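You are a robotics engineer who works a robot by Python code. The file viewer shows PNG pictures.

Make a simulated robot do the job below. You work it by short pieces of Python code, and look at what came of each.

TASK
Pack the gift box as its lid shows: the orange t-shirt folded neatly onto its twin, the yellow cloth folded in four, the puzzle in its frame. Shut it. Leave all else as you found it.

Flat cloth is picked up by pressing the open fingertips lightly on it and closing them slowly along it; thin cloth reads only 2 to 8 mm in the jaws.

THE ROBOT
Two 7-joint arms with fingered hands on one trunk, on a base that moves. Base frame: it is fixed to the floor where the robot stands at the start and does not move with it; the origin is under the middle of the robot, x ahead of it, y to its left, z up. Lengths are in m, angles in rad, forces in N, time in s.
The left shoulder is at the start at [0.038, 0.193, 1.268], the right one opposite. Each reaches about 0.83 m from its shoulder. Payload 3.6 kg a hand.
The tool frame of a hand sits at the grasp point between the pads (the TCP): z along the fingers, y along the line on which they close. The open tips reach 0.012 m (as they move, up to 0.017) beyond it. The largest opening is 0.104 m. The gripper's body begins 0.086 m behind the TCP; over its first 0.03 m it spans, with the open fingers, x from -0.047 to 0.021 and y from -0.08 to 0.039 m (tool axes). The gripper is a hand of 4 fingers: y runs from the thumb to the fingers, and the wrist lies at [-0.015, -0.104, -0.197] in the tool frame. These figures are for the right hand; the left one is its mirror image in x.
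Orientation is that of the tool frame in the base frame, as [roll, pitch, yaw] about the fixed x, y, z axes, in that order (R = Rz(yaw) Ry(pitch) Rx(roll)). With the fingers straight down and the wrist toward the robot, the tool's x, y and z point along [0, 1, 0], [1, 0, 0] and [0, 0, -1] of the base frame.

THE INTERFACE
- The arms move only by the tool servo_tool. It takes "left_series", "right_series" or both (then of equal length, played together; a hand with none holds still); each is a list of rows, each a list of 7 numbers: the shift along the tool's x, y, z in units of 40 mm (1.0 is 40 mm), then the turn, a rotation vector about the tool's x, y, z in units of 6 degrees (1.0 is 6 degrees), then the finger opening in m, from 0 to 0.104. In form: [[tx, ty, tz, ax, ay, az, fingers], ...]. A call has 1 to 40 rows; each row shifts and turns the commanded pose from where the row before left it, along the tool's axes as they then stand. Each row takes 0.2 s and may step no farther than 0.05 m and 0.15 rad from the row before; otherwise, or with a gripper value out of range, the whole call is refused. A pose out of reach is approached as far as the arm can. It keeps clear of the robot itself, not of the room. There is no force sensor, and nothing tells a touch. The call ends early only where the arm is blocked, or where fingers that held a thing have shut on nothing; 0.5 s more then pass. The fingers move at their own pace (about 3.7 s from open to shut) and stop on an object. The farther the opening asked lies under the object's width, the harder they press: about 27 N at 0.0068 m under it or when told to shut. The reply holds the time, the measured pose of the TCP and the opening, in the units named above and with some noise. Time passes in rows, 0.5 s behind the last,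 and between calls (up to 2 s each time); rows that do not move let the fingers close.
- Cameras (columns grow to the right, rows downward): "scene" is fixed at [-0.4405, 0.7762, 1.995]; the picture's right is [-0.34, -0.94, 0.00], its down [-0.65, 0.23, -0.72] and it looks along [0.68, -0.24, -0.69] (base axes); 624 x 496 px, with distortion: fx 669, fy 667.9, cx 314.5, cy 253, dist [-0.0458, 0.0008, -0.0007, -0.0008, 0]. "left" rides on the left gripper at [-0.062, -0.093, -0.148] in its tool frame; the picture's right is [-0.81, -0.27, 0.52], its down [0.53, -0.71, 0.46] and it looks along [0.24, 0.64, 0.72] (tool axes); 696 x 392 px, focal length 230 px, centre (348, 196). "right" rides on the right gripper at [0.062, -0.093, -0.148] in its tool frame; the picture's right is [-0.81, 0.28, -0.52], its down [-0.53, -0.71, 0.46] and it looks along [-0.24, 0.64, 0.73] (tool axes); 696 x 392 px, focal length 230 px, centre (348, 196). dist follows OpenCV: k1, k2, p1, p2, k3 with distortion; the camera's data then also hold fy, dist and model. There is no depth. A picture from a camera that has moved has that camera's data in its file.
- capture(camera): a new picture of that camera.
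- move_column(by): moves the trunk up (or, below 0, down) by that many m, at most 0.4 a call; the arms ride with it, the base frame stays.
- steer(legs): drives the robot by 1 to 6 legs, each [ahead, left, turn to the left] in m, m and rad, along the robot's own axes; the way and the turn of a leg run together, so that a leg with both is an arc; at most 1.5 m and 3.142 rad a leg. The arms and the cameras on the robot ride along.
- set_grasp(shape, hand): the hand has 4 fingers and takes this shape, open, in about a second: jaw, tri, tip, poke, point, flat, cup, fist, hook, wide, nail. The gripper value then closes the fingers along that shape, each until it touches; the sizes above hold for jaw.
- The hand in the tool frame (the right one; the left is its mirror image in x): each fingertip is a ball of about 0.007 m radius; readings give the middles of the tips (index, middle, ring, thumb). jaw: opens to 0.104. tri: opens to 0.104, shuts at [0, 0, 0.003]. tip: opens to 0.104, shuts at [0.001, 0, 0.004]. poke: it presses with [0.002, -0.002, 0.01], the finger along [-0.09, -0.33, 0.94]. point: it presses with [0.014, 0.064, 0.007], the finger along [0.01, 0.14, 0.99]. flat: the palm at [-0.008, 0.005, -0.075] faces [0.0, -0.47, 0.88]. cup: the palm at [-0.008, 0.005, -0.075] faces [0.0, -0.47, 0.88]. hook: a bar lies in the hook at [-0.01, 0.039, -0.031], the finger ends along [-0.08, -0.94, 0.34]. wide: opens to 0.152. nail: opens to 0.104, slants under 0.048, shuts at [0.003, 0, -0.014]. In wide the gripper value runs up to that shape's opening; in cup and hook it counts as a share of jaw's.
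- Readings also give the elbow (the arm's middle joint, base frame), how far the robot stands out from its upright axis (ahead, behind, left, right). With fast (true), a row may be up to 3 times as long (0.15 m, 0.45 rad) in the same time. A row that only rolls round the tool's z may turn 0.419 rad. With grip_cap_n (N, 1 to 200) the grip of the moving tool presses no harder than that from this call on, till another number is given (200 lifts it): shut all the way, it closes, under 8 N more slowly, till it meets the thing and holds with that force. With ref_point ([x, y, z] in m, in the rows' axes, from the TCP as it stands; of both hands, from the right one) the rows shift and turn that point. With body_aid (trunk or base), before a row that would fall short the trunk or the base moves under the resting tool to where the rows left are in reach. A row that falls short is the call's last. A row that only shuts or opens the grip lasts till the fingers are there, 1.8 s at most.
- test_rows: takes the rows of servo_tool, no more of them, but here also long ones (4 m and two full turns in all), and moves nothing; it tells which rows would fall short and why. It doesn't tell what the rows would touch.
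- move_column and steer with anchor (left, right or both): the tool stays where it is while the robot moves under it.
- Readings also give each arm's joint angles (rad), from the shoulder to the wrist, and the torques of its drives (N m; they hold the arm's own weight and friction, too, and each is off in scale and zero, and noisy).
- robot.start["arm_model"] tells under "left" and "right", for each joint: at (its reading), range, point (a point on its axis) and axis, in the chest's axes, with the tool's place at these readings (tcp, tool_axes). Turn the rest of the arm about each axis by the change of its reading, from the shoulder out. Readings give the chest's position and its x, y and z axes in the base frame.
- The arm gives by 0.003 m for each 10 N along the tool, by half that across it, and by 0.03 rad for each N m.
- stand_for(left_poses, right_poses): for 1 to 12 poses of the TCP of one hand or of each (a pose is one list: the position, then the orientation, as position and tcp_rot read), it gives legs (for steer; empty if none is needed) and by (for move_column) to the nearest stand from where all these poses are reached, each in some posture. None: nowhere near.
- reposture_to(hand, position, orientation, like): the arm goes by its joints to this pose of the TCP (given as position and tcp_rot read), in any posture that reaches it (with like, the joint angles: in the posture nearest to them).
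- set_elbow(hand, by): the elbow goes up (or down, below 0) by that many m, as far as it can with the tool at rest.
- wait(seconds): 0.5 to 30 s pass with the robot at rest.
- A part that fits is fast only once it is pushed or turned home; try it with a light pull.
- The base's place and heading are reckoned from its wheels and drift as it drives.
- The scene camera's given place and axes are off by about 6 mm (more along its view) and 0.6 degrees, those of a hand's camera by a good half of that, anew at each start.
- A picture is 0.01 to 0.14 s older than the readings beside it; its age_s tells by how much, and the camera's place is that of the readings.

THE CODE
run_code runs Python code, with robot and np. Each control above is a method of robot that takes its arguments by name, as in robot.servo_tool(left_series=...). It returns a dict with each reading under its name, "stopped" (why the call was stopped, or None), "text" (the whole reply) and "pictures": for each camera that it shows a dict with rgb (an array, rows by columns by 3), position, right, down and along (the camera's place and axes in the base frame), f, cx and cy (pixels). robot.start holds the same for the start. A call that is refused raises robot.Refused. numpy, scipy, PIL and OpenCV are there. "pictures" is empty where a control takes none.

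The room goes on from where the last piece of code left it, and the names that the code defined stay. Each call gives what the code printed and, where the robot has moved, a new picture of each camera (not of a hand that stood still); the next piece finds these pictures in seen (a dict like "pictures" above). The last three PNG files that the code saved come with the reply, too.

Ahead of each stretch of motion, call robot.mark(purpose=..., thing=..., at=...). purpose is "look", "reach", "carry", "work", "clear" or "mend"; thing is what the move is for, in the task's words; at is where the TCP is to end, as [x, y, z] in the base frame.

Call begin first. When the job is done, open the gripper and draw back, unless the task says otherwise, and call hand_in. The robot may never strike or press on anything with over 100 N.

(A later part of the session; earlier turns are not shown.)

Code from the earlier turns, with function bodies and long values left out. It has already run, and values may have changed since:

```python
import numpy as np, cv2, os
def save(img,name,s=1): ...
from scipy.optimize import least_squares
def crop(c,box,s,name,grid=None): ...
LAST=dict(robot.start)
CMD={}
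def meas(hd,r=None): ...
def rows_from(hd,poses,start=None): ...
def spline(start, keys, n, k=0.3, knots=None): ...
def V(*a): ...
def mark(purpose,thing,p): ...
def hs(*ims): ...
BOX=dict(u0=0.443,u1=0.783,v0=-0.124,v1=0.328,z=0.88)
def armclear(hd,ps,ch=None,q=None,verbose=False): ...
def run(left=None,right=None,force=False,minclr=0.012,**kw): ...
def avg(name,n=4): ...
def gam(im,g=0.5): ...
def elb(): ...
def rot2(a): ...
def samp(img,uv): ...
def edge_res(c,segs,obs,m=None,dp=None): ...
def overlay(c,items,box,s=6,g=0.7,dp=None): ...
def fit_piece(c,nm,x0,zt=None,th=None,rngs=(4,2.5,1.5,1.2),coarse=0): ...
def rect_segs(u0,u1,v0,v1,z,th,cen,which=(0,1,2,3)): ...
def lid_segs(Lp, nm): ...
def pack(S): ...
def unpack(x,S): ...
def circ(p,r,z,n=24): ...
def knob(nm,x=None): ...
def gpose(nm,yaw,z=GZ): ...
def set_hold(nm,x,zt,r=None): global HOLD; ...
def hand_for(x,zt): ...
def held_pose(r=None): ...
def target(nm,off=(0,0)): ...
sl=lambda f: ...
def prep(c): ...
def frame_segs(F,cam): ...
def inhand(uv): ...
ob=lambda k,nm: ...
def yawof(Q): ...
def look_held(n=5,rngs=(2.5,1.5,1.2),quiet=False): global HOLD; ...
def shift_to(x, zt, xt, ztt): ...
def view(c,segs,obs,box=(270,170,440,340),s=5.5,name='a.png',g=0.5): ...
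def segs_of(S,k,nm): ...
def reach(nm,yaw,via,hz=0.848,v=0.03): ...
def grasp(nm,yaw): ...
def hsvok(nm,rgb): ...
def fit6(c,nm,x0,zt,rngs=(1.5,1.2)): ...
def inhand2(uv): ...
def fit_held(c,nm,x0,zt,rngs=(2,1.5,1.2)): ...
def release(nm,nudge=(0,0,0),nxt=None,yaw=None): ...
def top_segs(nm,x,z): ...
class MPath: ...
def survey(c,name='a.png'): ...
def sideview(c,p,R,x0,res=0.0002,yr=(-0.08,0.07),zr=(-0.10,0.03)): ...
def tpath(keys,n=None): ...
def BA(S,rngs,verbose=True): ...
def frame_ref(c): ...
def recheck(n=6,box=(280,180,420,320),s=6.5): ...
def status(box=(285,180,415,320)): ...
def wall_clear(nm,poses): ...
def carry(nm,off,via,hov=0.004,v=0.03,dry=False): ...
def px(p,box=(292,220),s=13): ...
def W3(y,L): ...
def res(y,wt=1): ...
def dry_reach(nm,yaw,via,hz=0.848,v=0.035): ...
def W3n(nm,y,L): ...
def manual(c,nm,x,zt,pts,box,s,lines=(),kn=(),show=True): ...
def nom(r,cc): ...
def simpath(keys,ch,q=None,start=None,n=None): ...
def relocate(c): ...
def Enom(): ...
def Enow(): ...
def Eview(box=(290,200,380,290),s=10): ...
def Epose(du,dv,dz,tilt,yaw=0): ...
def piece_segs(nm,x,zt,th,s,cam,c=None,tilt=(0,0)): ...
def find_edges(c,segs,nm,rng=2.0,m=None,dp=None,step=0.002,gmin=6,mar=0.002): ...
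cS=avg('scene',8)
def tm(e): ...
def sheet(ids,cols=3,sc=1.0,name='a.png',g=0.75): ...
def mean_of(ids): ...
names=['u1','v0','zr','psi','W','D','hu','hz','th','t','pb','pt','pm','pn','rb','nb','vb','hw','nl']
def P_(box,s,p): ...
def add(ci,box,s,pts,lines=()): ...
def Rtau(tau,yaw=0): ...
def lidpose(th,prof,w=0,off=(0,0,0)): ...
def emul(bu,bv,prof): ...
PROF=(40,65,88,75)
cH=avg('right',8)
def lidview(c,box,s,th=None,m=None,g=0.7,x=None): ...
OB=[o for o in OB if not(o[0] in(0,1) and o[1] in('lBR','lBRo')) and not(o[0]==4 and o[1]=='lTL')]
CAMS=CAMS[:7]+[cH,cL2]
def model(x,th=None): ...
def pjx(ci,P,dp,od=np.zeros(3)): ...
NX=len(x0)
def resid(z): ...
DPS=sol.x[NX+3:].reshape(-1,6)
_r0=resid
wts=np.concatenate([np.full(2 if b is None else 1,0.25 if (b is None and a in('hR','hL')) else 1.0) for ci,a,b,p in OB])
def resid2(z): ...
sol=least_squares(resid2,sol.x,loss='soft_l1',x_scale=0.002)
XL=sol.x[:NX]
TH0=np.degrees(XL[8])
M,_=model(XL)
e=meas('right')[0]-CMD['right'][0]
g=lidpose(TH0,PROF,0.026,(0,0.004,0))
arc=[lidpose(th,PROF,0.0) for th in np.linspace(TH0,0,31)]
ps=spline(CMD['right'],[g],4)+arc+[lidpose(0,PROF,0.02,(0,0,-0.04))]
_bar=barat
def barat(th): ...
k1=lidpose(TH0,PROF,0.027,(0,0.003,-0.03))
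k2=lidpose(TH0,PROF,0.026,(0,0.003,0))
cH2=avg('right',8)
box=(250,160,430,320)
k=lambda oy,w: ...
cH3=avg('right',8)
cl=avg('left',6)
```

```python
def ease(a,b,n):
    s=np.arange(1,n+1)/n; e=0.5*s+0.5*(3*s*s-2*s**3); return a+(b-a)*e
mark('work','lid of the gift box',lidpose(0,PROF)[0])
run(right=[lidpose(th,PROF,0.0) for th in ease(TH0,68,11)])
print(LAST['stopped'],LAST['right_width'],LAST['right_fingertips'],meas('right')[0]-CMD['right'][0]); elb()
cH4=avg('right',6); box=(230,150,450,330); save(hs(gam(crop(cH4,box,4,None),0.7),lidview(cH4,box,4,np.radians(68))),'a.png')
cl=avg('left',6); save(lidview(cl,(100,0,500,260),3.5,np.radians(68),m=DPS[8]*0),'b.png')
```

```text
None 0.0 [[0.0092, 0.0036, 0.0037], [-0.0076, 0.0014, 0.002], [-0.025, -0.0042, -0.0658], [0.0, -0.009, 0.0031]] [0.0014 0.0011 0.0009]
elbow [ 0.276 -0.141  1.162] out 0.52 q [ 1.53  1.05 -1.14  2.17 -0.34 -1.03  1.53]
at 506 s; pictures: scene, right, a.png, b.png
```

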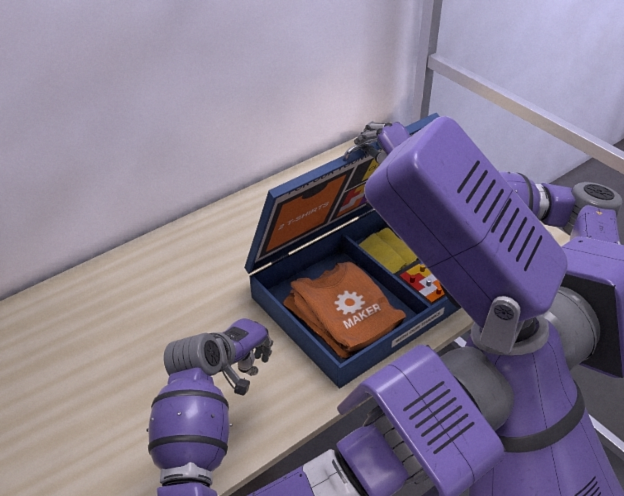

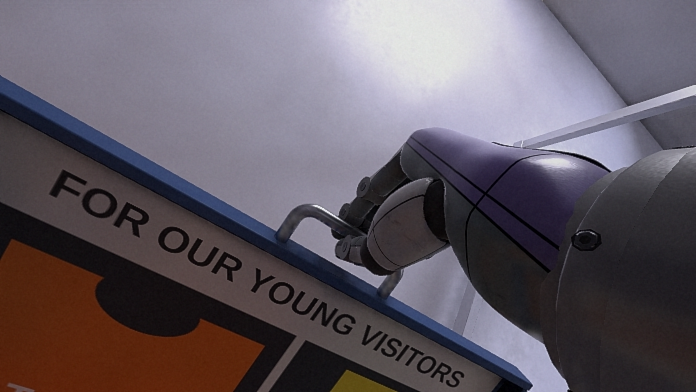

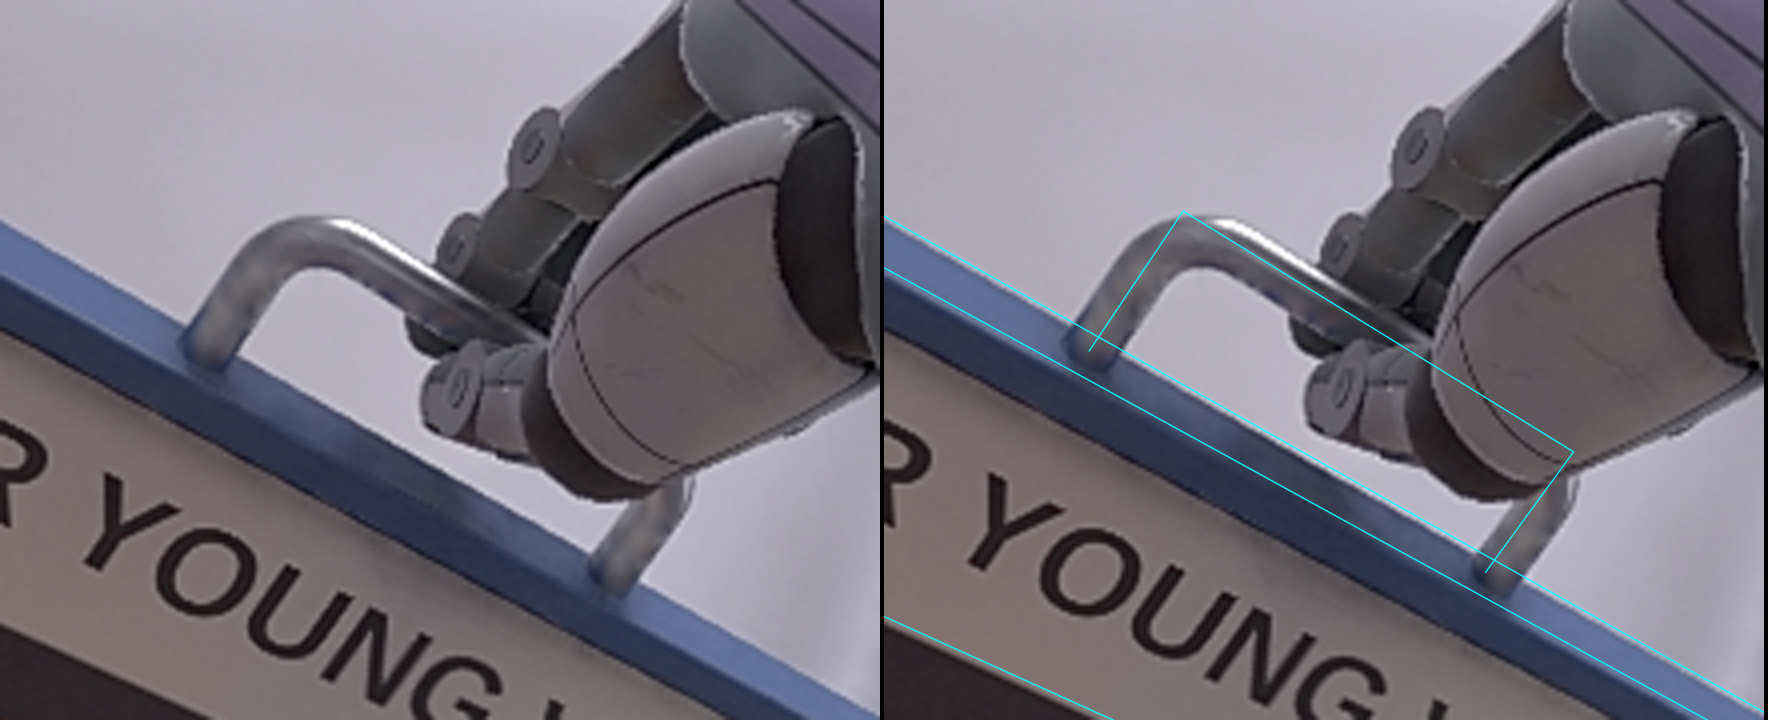

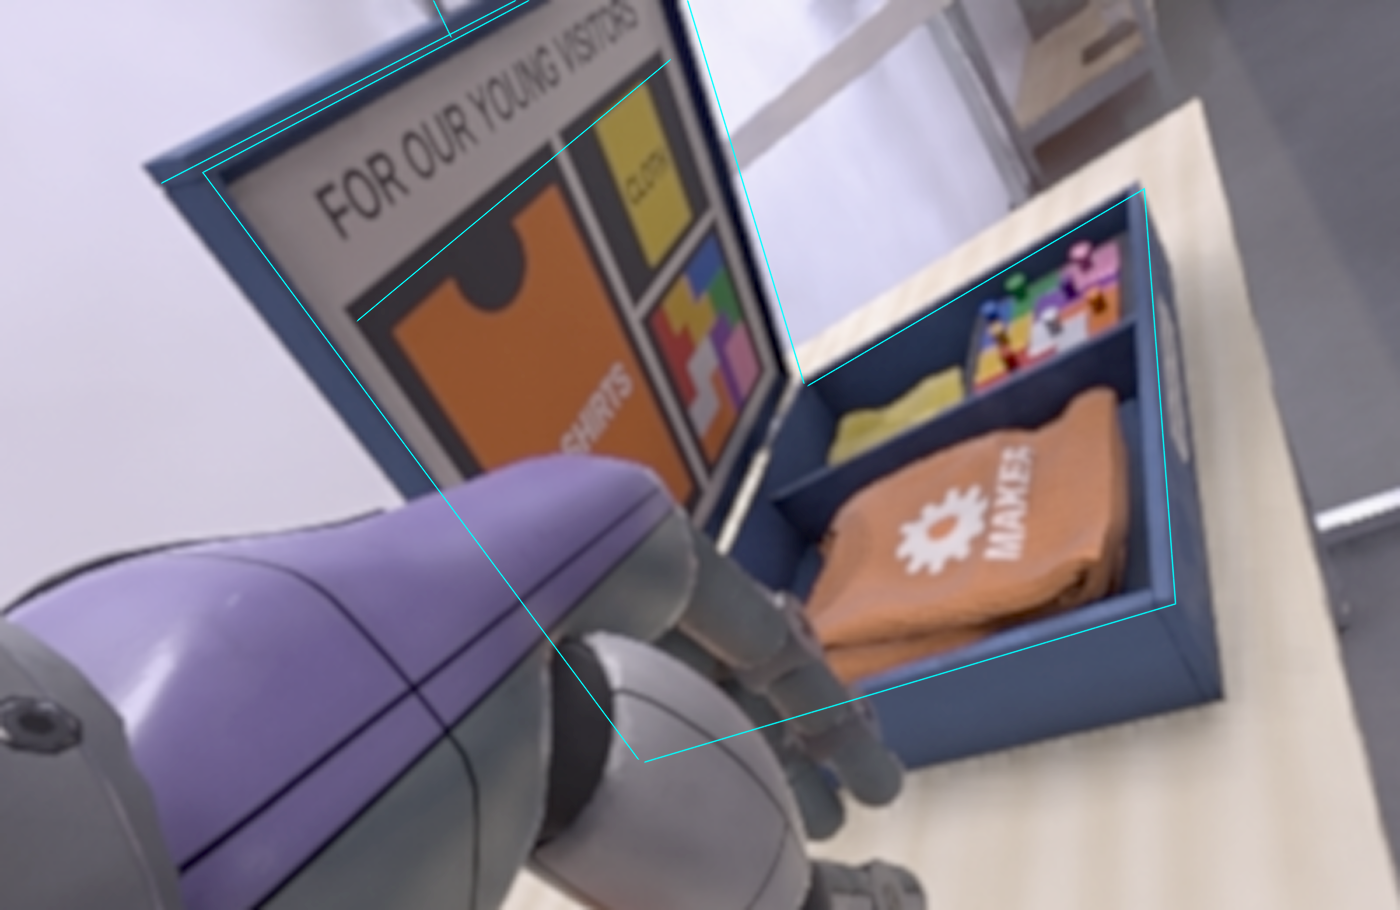

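```python
ps=[lidpose(th,PROF,0.0) for th in ease(68,7,17)]
t=robot.test_rows(right_series=rows_from('right',ps+[lidpose(0,PROF,0.0),lidpose(0,PROF,0.02,(0,0,-0.05))]))['text'].split('\n')[0]; print(t); assert 'every row' in t
run(right=ps)
print(LAST['stopped'],LAST['right_width'],LAST['right_fingertips'],meas('right')[0]-CMD['right'][0]); elb()
cH5=avg('right',6); box=(200,130,480,392); save(hs(gam(crop(cH5,box,3.2,None),0.7),lidview(cH5,box,3.2,np.radians(7))),'a.png')
cl=avg('left',6); save(gam(crop(cl,(280,20,520,240),4.5,None),0.7),'b.png')
```

```text
every row is in reach
None 0.0 [[0.0079, 0.0028, 0.0035], [-0.009, -0.0004, 0.0032], [-0.025, -0.0042, -0.0658], [0.0, -0.0061, 0.0015]] [0.0014 0.     0.003 ]
elbow [ 0.167 -0.129  1.041] out 0.5 q [ 0.7   0.99 -1.59  1.96 -1.73 -1.68  2.17]
at 510 s; pictures: scene, right, a.png, b.png
```

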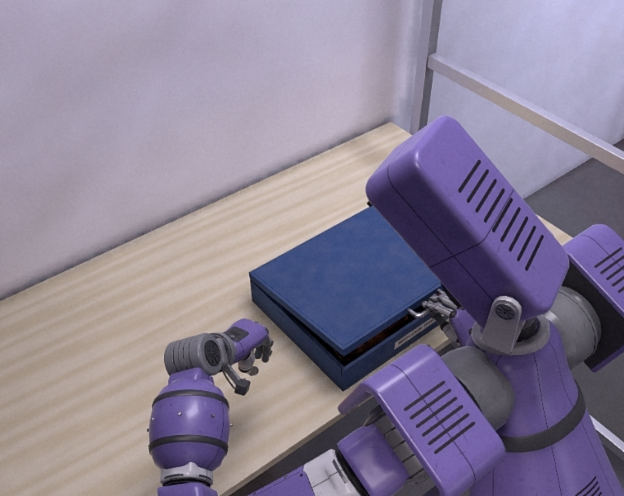

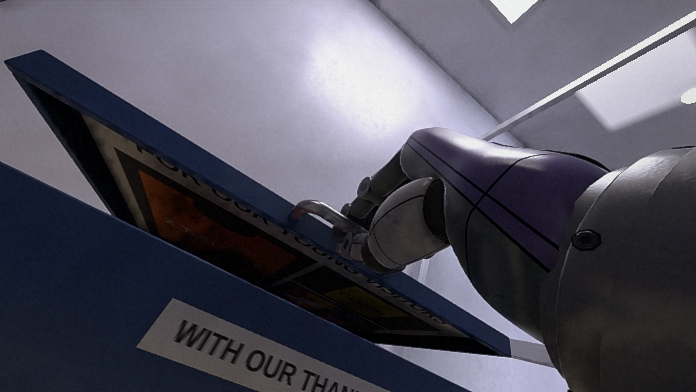

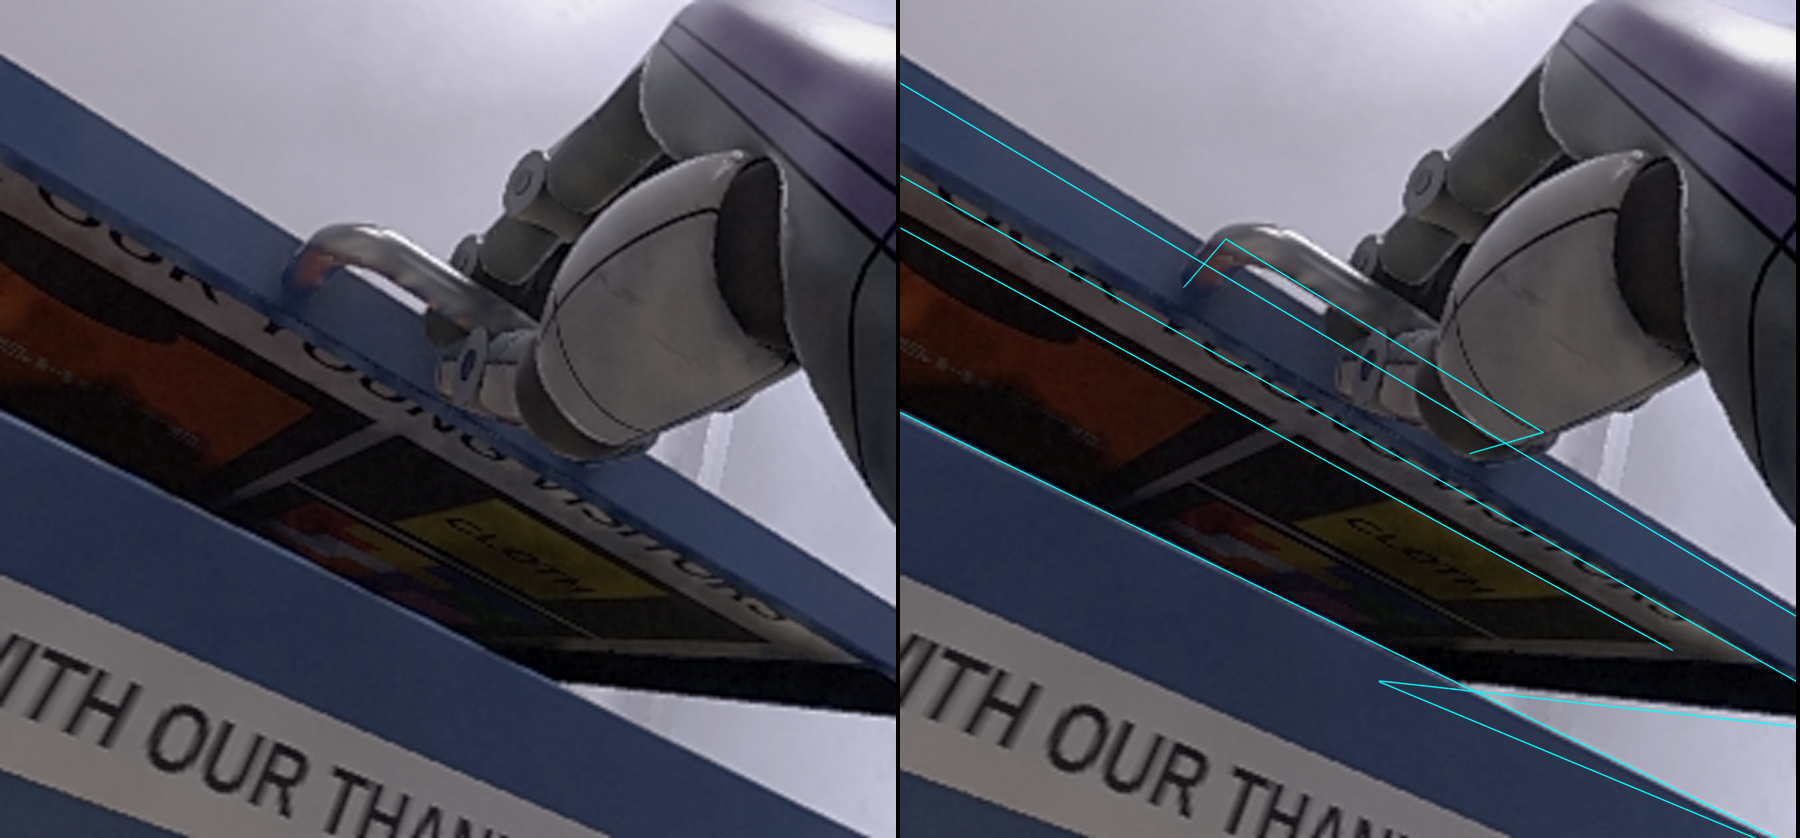

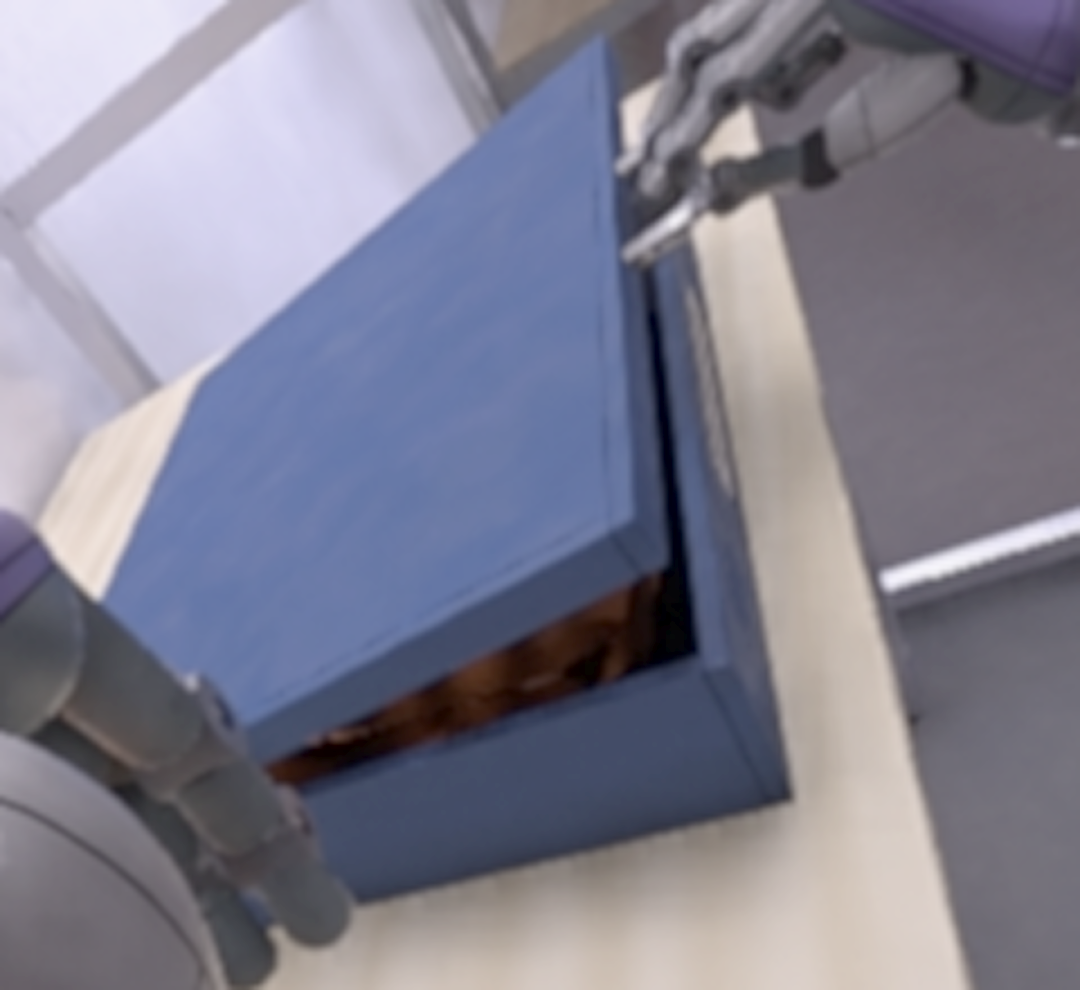

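```python
cs=avg('scene',6)
save(gam(crop(cH5,(0,30,696,392),2.6,None),0.5),'a.png'); save(hs(gam(crop(cs,(235,190,455,400),4,None),0.7),gam(crop(cS,(235,190,455,400),4,None),0.7)),'b.png')
print(LAST['right_joint torques'])
```

```text
[2.62, 5.58, 1.54, 5.83, -1.45, -0.43, 0.34]
at 510 s; pictures: a.png, b.png
```

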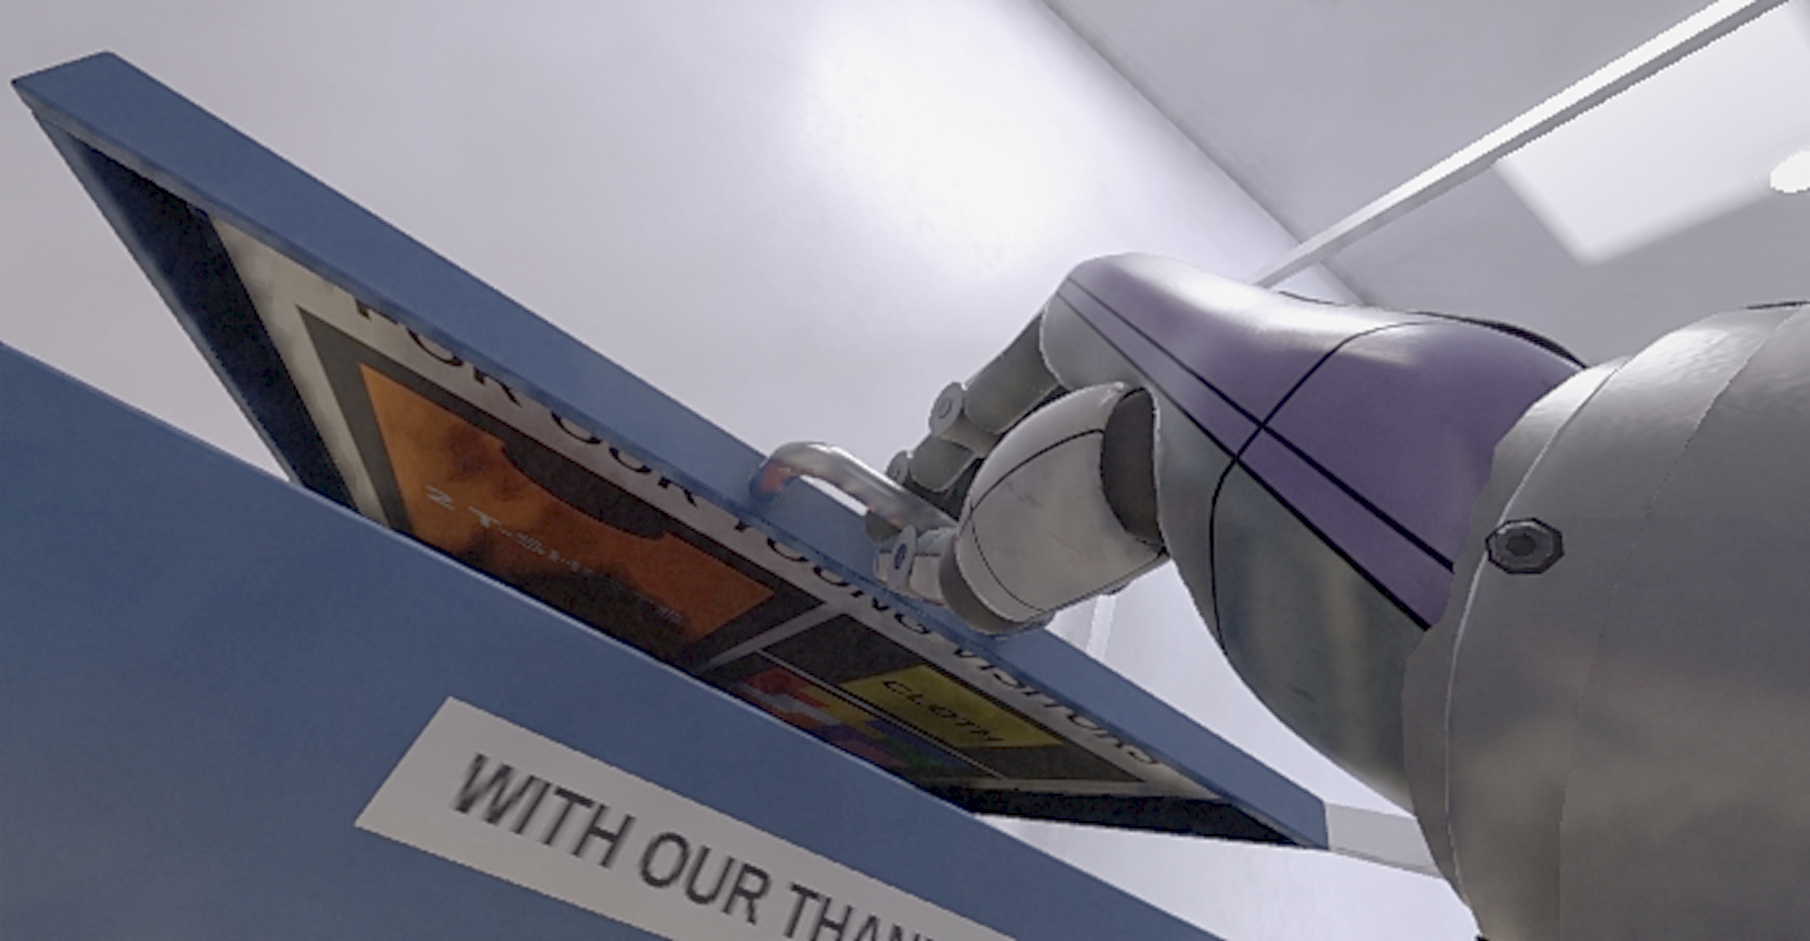

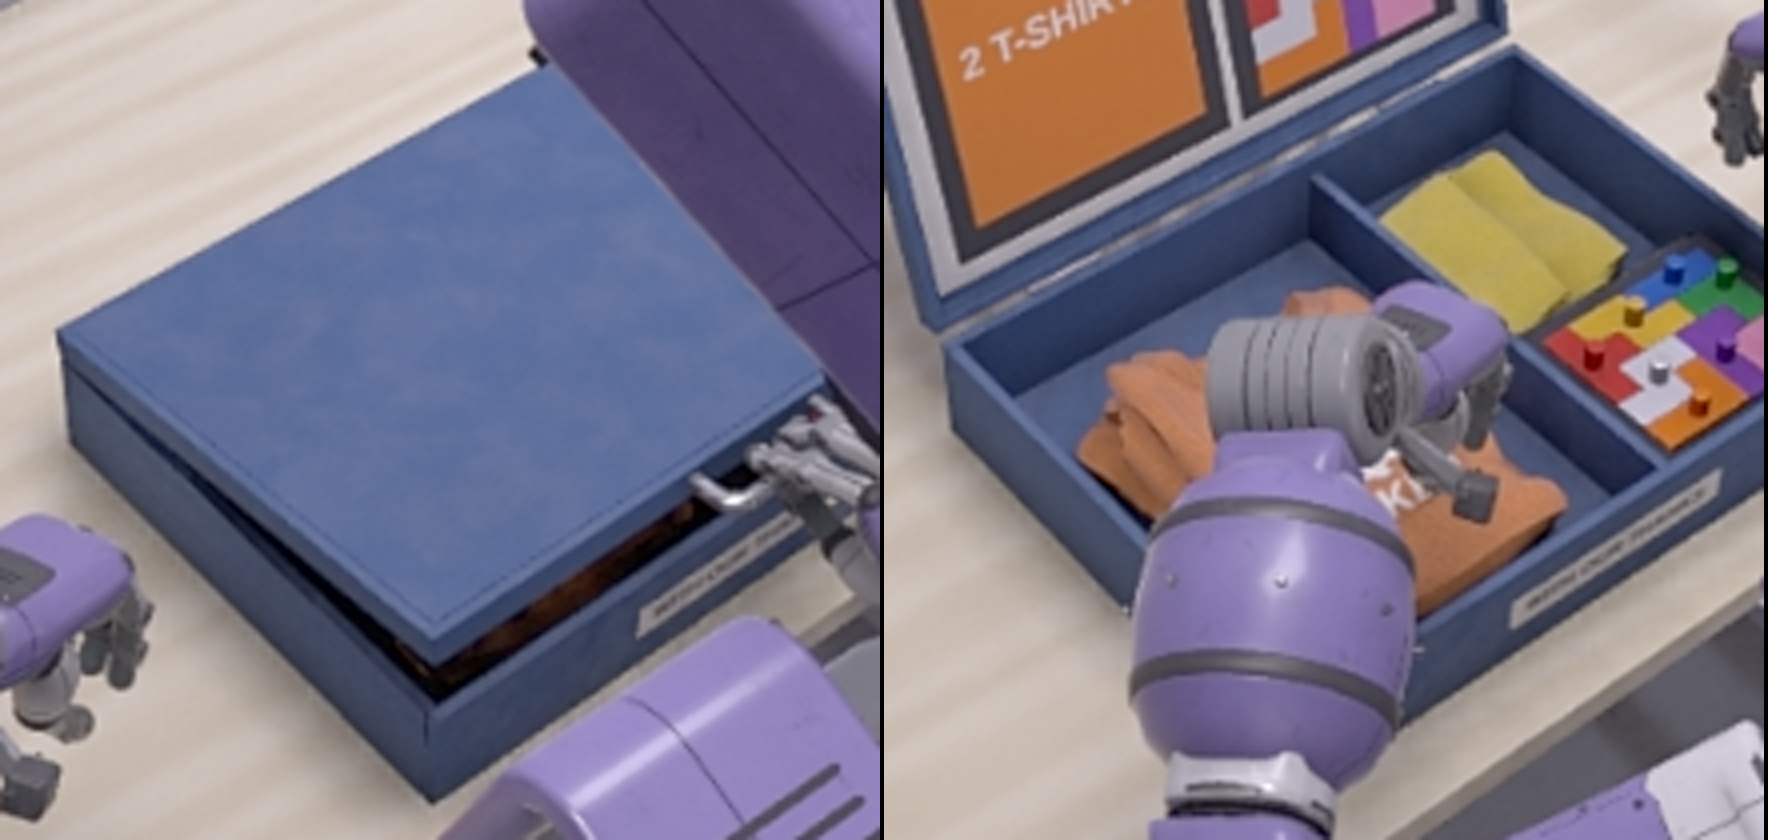

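```python
DPS=sol.x[NX+3:].reshape(-1,6); CAMS=CAMS[:9]; CAMS[7]=cH5; CAMS[8]=cl; CAMS[4]=cs
O2=[(7,'lTL',P_((0,30),2.6,(10,83))),(7,'lTLo',P_((0,30),2.6,(108,50))),(7,'lTR',P_((0,30),2.6,(1328,850))),(7,'lTRo',P_((0,30),2.6,(1324,800))),(7,'pTL',P_((0,30),2.6,(298,305))),(7,'pTR',P_((0,30),2.6,(1147,782))),
    (4,'lTLo',P_((235,190),4,(434,640))),(4,'bFL',P_((235,190),4,(433,715))),(4,'bFLb',P_((235,190),4,(434,805))),(4,'bBL',P_((235,190),4,(61,357))),
    (8,'lTLo',P_((280,20),4.5,(634,520))),(8,'lTL',P_((280,20),4.5,(669,565))),(8,'bFL',P_((280,20),4.5,(729,663))),(8,'bFLb',P_((280,20),4.5,(792,800))),(8,'lTRo',P_((280,20),4.5,(606,33)))]
def xm(y): x=XL.copy(); x[0]+=y[0]; x[1]+=y[1]; x[3]+=y[2]; return x
def r3(y):
    M,_=model(xm(y),y[3]); return np.concatenate([pjx(ci,M[a],DPS[ci]*(ci!=7))[0]-p for ci,a,p in O2])
s3=least_squares(r3,[0,0,0,np.radians(7.5)],loss='soft_l1',x_scale=0.002); y3=s3.x; print(y3*[1000,1000,57.3,57.3],s3.fun.round(1))
M1,_=model(xm(y3),y3[3]); M0,_=model(xm(y3),0); pm,Rm=meas('right')[:2]
print('bar now',M1['bar'],'in tool',Rm.T@(M1['bar']-pm),'closed',M0['bar'],'centre shift',(M0['bFR']+M0['bBL']-model(XL)[0]['bFR']-model(XL)[0]['bBL'])/2)
```

```text
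[0.6429 6.0365 1.4418 7.5166] [-0.4 -0.6  1.2  0.3  0.6  0.7 -0.3 -0.4 -1.  -0.1  0.6  0.4 -0.4 -0.4  0.7  1.7 -0.4 -0.3 -0.2  0.1 -0.1 -0.1 -0.5  0.  -0.7 -0.2  0.2 -0.4 -1.8  1.6]
bar now [0.4177 0.1036 0.9339] in tool [-0.003   0.0005 -0.0128] closed [0.4132 0.1034 0.8858] centre shift [-0.005   0.0017  0.    ]
at 510 s; pictures: none, as the robot has not moved
```

```python
p0,R0_,_=CMD['right']; XB=xm(y3); b0=model(XB,y3[3])[0]['bar']
ps=[(p0+model(XB,np.radians(th))[0]['bar']-b0,R0_,0.0) for th in ease(np.degrees(y3[3]),-0.1,6)]
run(right=ps)
print(LAST['stopped'],LAST['right_width'],LAST['right_fingertips'],meas('right')[0]-CMD['right'][0],meas('right')[0],LAST['right_joint torques'])
cH6=avg('right',6); save(gam(crop(cH6,(0,30,696,392),2.6,None),0.5),'a.png')
cl=avg('left',6); save(gam(crop(cl,(280,20,520,240),4.5,None),0.7),'b.png')
```

```text
None 0.0 [[0.0088, 0.0038, 0.0039], [-0.0105, 0.0006, 0.0015], [-0.025, -0.0042, -0.0658], [-0.0005, -0.0047, 0.0011]] [ 0.0012 -0.      0.0044] [0.4254 0.1065 0.884 ] [1.25, 5.74, 0.14, 4.74, -1.04, -0.25, 0.28]
at 511 s; pictures: scene, right, a.png, b.png
```

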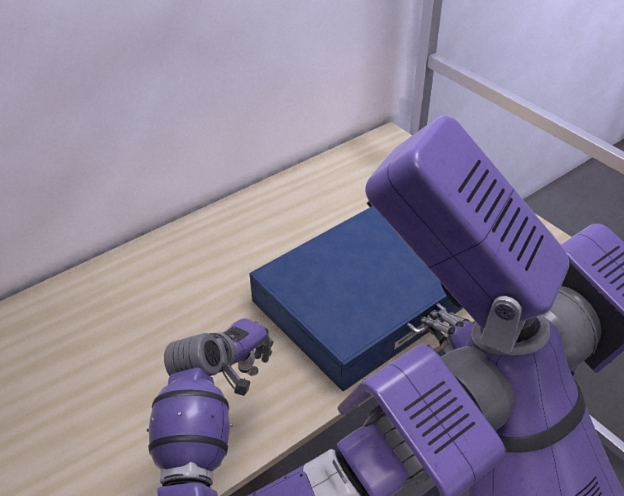

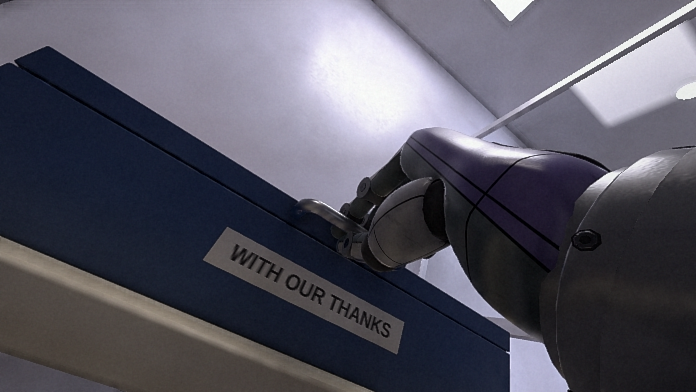

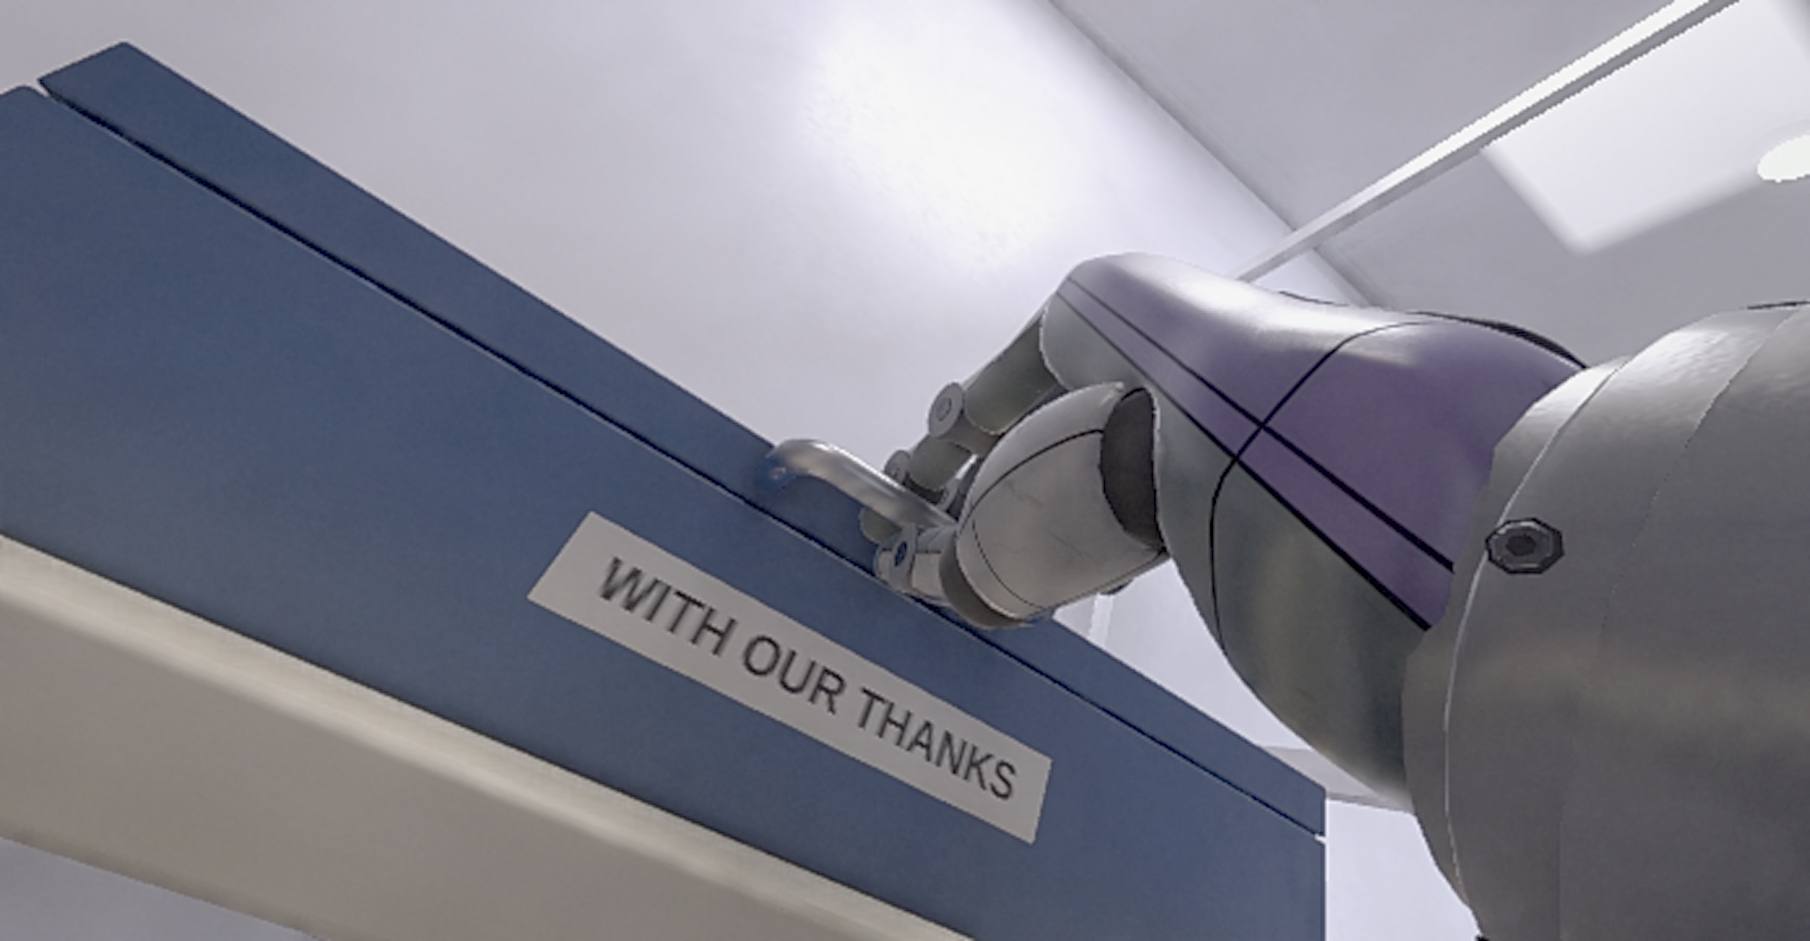

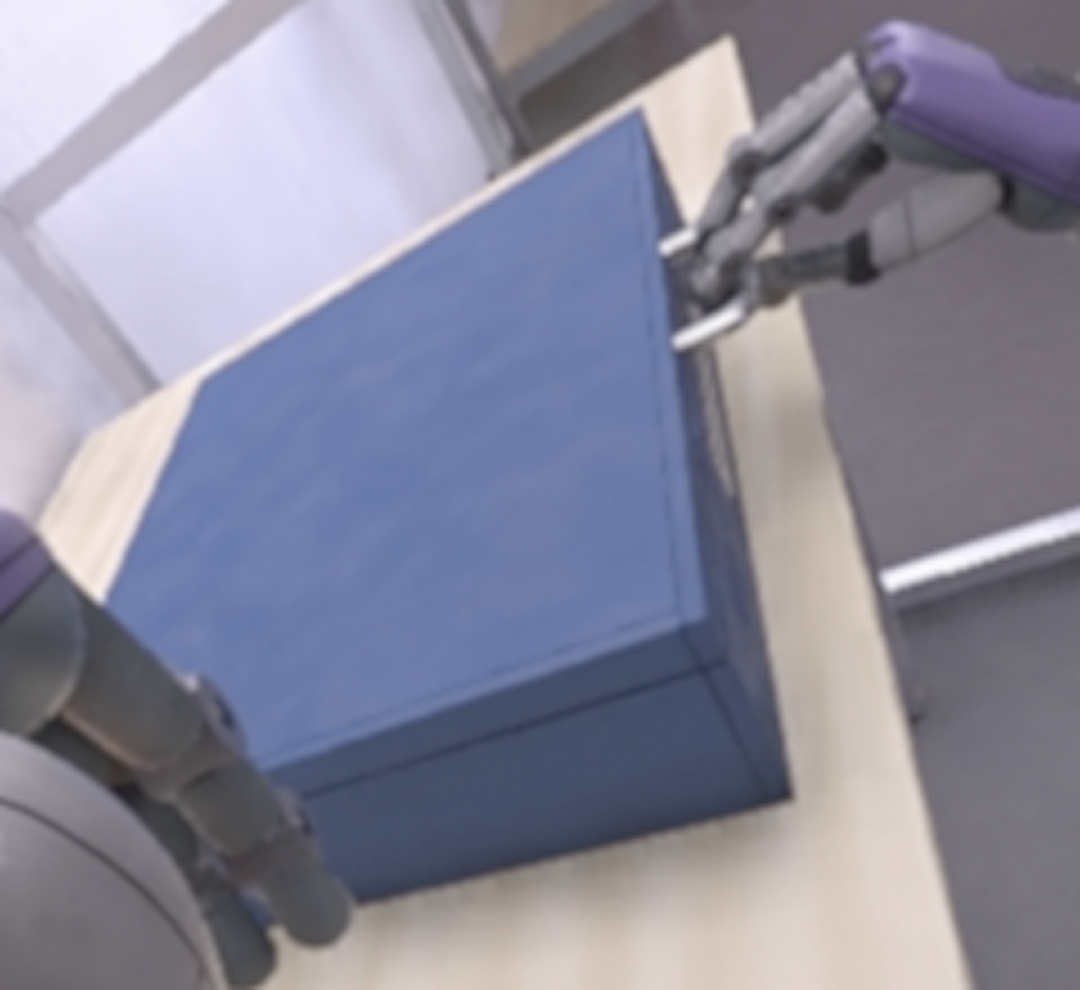

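```python
BOX['open']=False
p0,R0_,_=CMD['right']; pu=p0+V(0,0,0.002); zt_=R0_[:,2]
end=(V(0.345,0.03,0.955),Rtau(62,6),0.04)
ps=[(pu,R0_,0.028),(pu,R0_,0.03),(pu,R0_,0.03)]+spline((pu,R0_,0.03),[(pu-0.04*zt_,R0_,0.032),end],8)
t=robot.test_rows(right_series=rows_from('right',ps))['text'].split('\n')[0]; print(t); assert 'every row' in t
print([p.round(3) for p,R,w in ps])
mark('clear','lid of the gift box',end[0])
run(right=ps[:3],grip_cap_n=200); print(LAST['right_width'],LAST['right_fingertips'])
assert LAST['right_width']>0.022
run(right=ps[3:]); elb(); print(LAST['stopped'],meas('right')[0])
cE=avg('right',6); save(gam(crop(cE,(0,0,696,392),2.4,None),0.5),'a.png')
cl=avg('left',6); save(gam(crop(cl,(280,20,520,240),4.5,None),0.7),'b.png')
```

```text
Traceback (most recent call last):
  File "code255", line 4, in <module>
    ps=[(pu,R0_,0.028),(pu,R0_,0.03),(pu,R0_,0.03)]+spline((pu,R0_,0.03),[(pu-0.04*zt_,R0_,0.032),end],8)
                                                    ~~~~~~^^^^^^^^^^^^^^^^^^^^^^^^^^^^^^^^^^^^^^^^^^^^^^^
  File "code9", line 18, in spline
    s=np.array(knots,float)/knots[-1]; t=np.clip(ease(n,k),0,1)
                                                 ~~~~^^^^^
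TypeError: ease() missing 1 required positional argument: 'n'
at 511 s; pictures: none, as the robot has not moved
```

```python
def ease(n,k):
    s=np.arange(1,n+1)/n; return 0.4*s+0.6*(3*s*s-2*s**3)
ps=[(pu,R0_,0.028),(pu,R0_,0.03),(pu,R0_,0.03)]+spline((pu,R0_,0.03),[(pu-0.04*zt_,R0_,0.032),end],8)
t=robot.test_rows(right_series=rows_from('right',ps))['text'].split('\n')[0]; print(t); assert 'every row' in t
L=np.array([R.T@(M0['bar']-p) for p,R,w in ps]); print(L.round(3))
assert all(abs(l[1])<0.006 for l in L if l[2]<0.016)
mark('clear','lid of the gift box',end[0])
run(right=ps[:3],grip_cap_n=200); print(LAST['right_width'],LAST['right_fingertips'])
assert LAST['right_width']>0.022
run(right=ps[3:]); elb(); print(LAST['stopped'],meas('right')[0])
cE=avg('right',6); save(gam(crop(cE,(0,0,696,392),2.4,None),0.5),'a.png')
cl=avg('left',6); save(gam(crop(cl,(280,20,520,240),4.5,None),0.7),'b.png')
```

```text
every row is in reach
[[-0.003  0.002 -0.012]
 [-0.003  0.002 -0.012]
 [-0.003  0.002 -0.012]
 [-0.003  0.003  0.006]
 [-0.003  0.002  0.028]
 [-0.001 -0.     0.041]
 [ 0.007 -0.004  0.055]
 [ 0.021 -0.01   0.069]
 [ 0.038 -0.016  0.082]
 [ 0.054 -0.021  0.092]
 [ 0.066 -0.026  0.099]]
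0.0301 [[0.0091, 0.0218, 0.0038], [-0.0098, 0.0219, 0.0031], [-0.0253, -0.0072, -0.0561], [0.0004, -0.0224, 0.0025]]
elbow [ 0.113 -0.193  1.178] out 0.57 q [ 0.54  1.51 -1.66  2.3  -1.71 -1.57  2.36]
None [0.3453 0.0298 0.955 ]
at 516 s; pictures: scene, right, a.png, b.png
```

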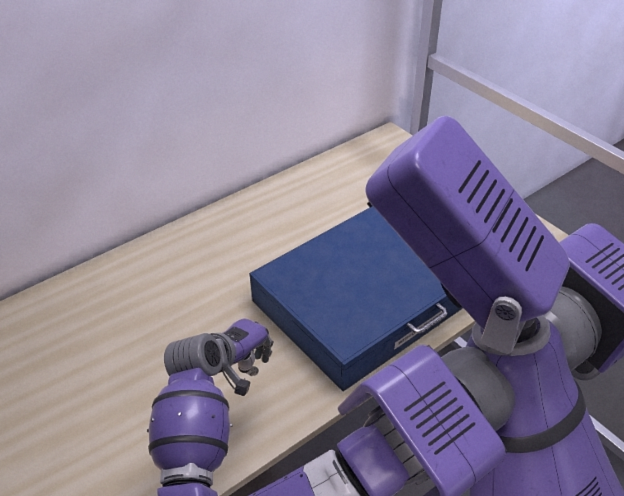

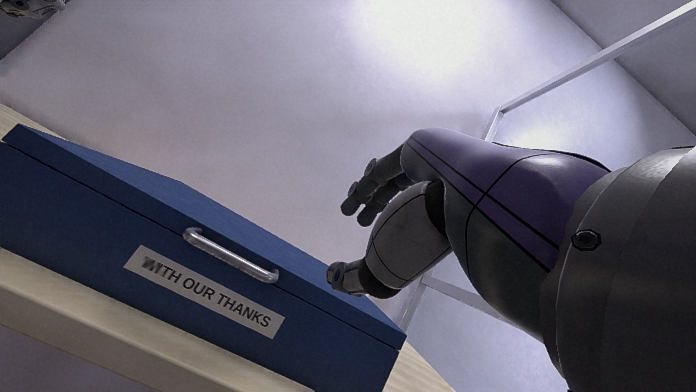

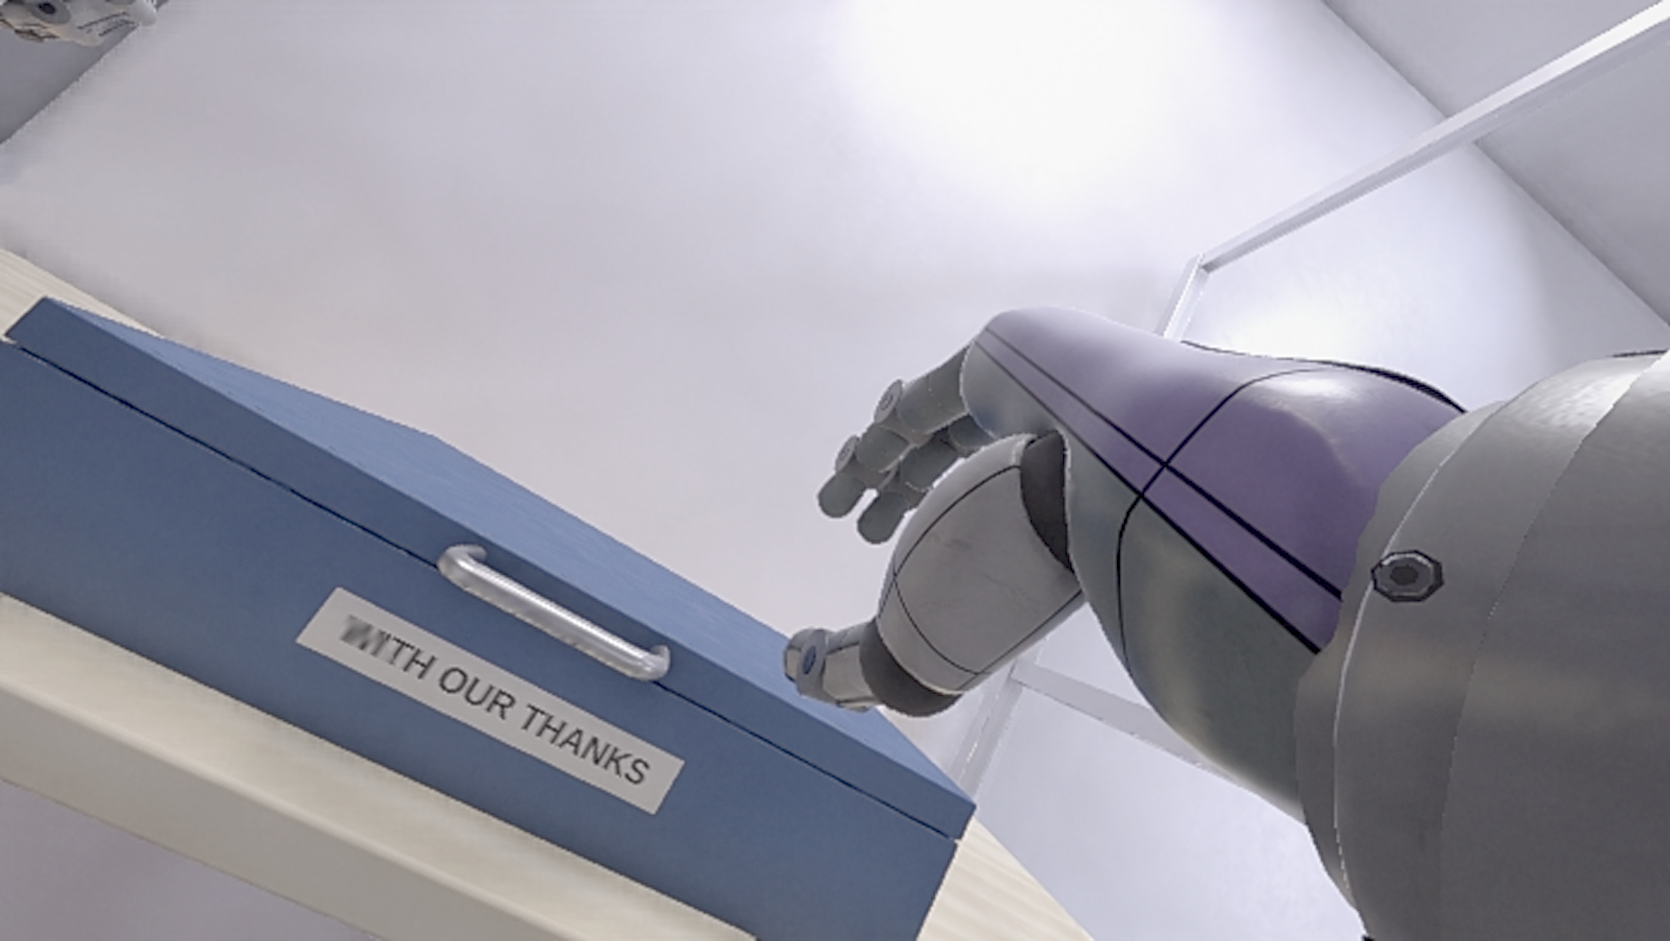

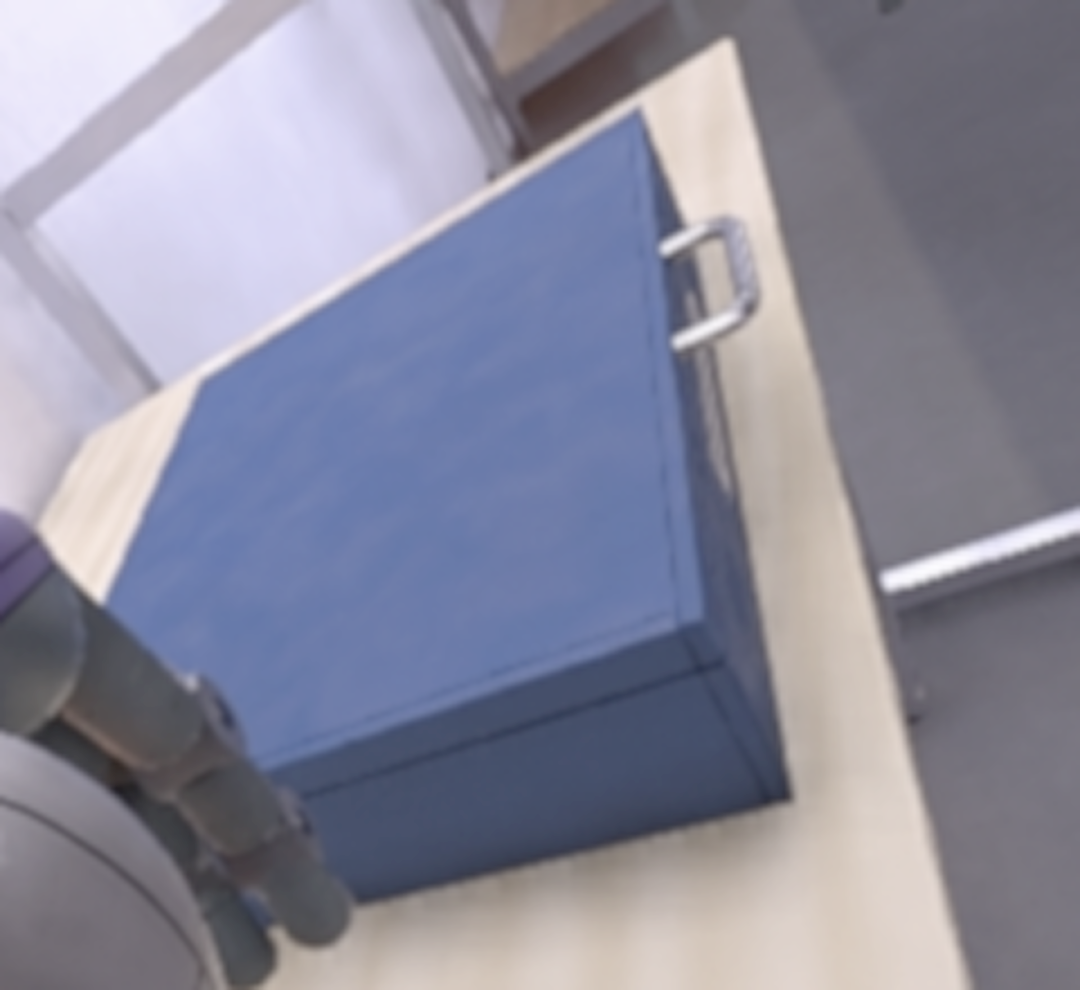

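```python
cs=avg('scene',4); s0=robot.start['pictures']['scene']
save(hs(crop(s0,(0,0,624,496),1.4,None),crop(cs,(0,0,624,496),1.4,None)),'a.png')
```

```text
at 516 s; pictures: a.png
```

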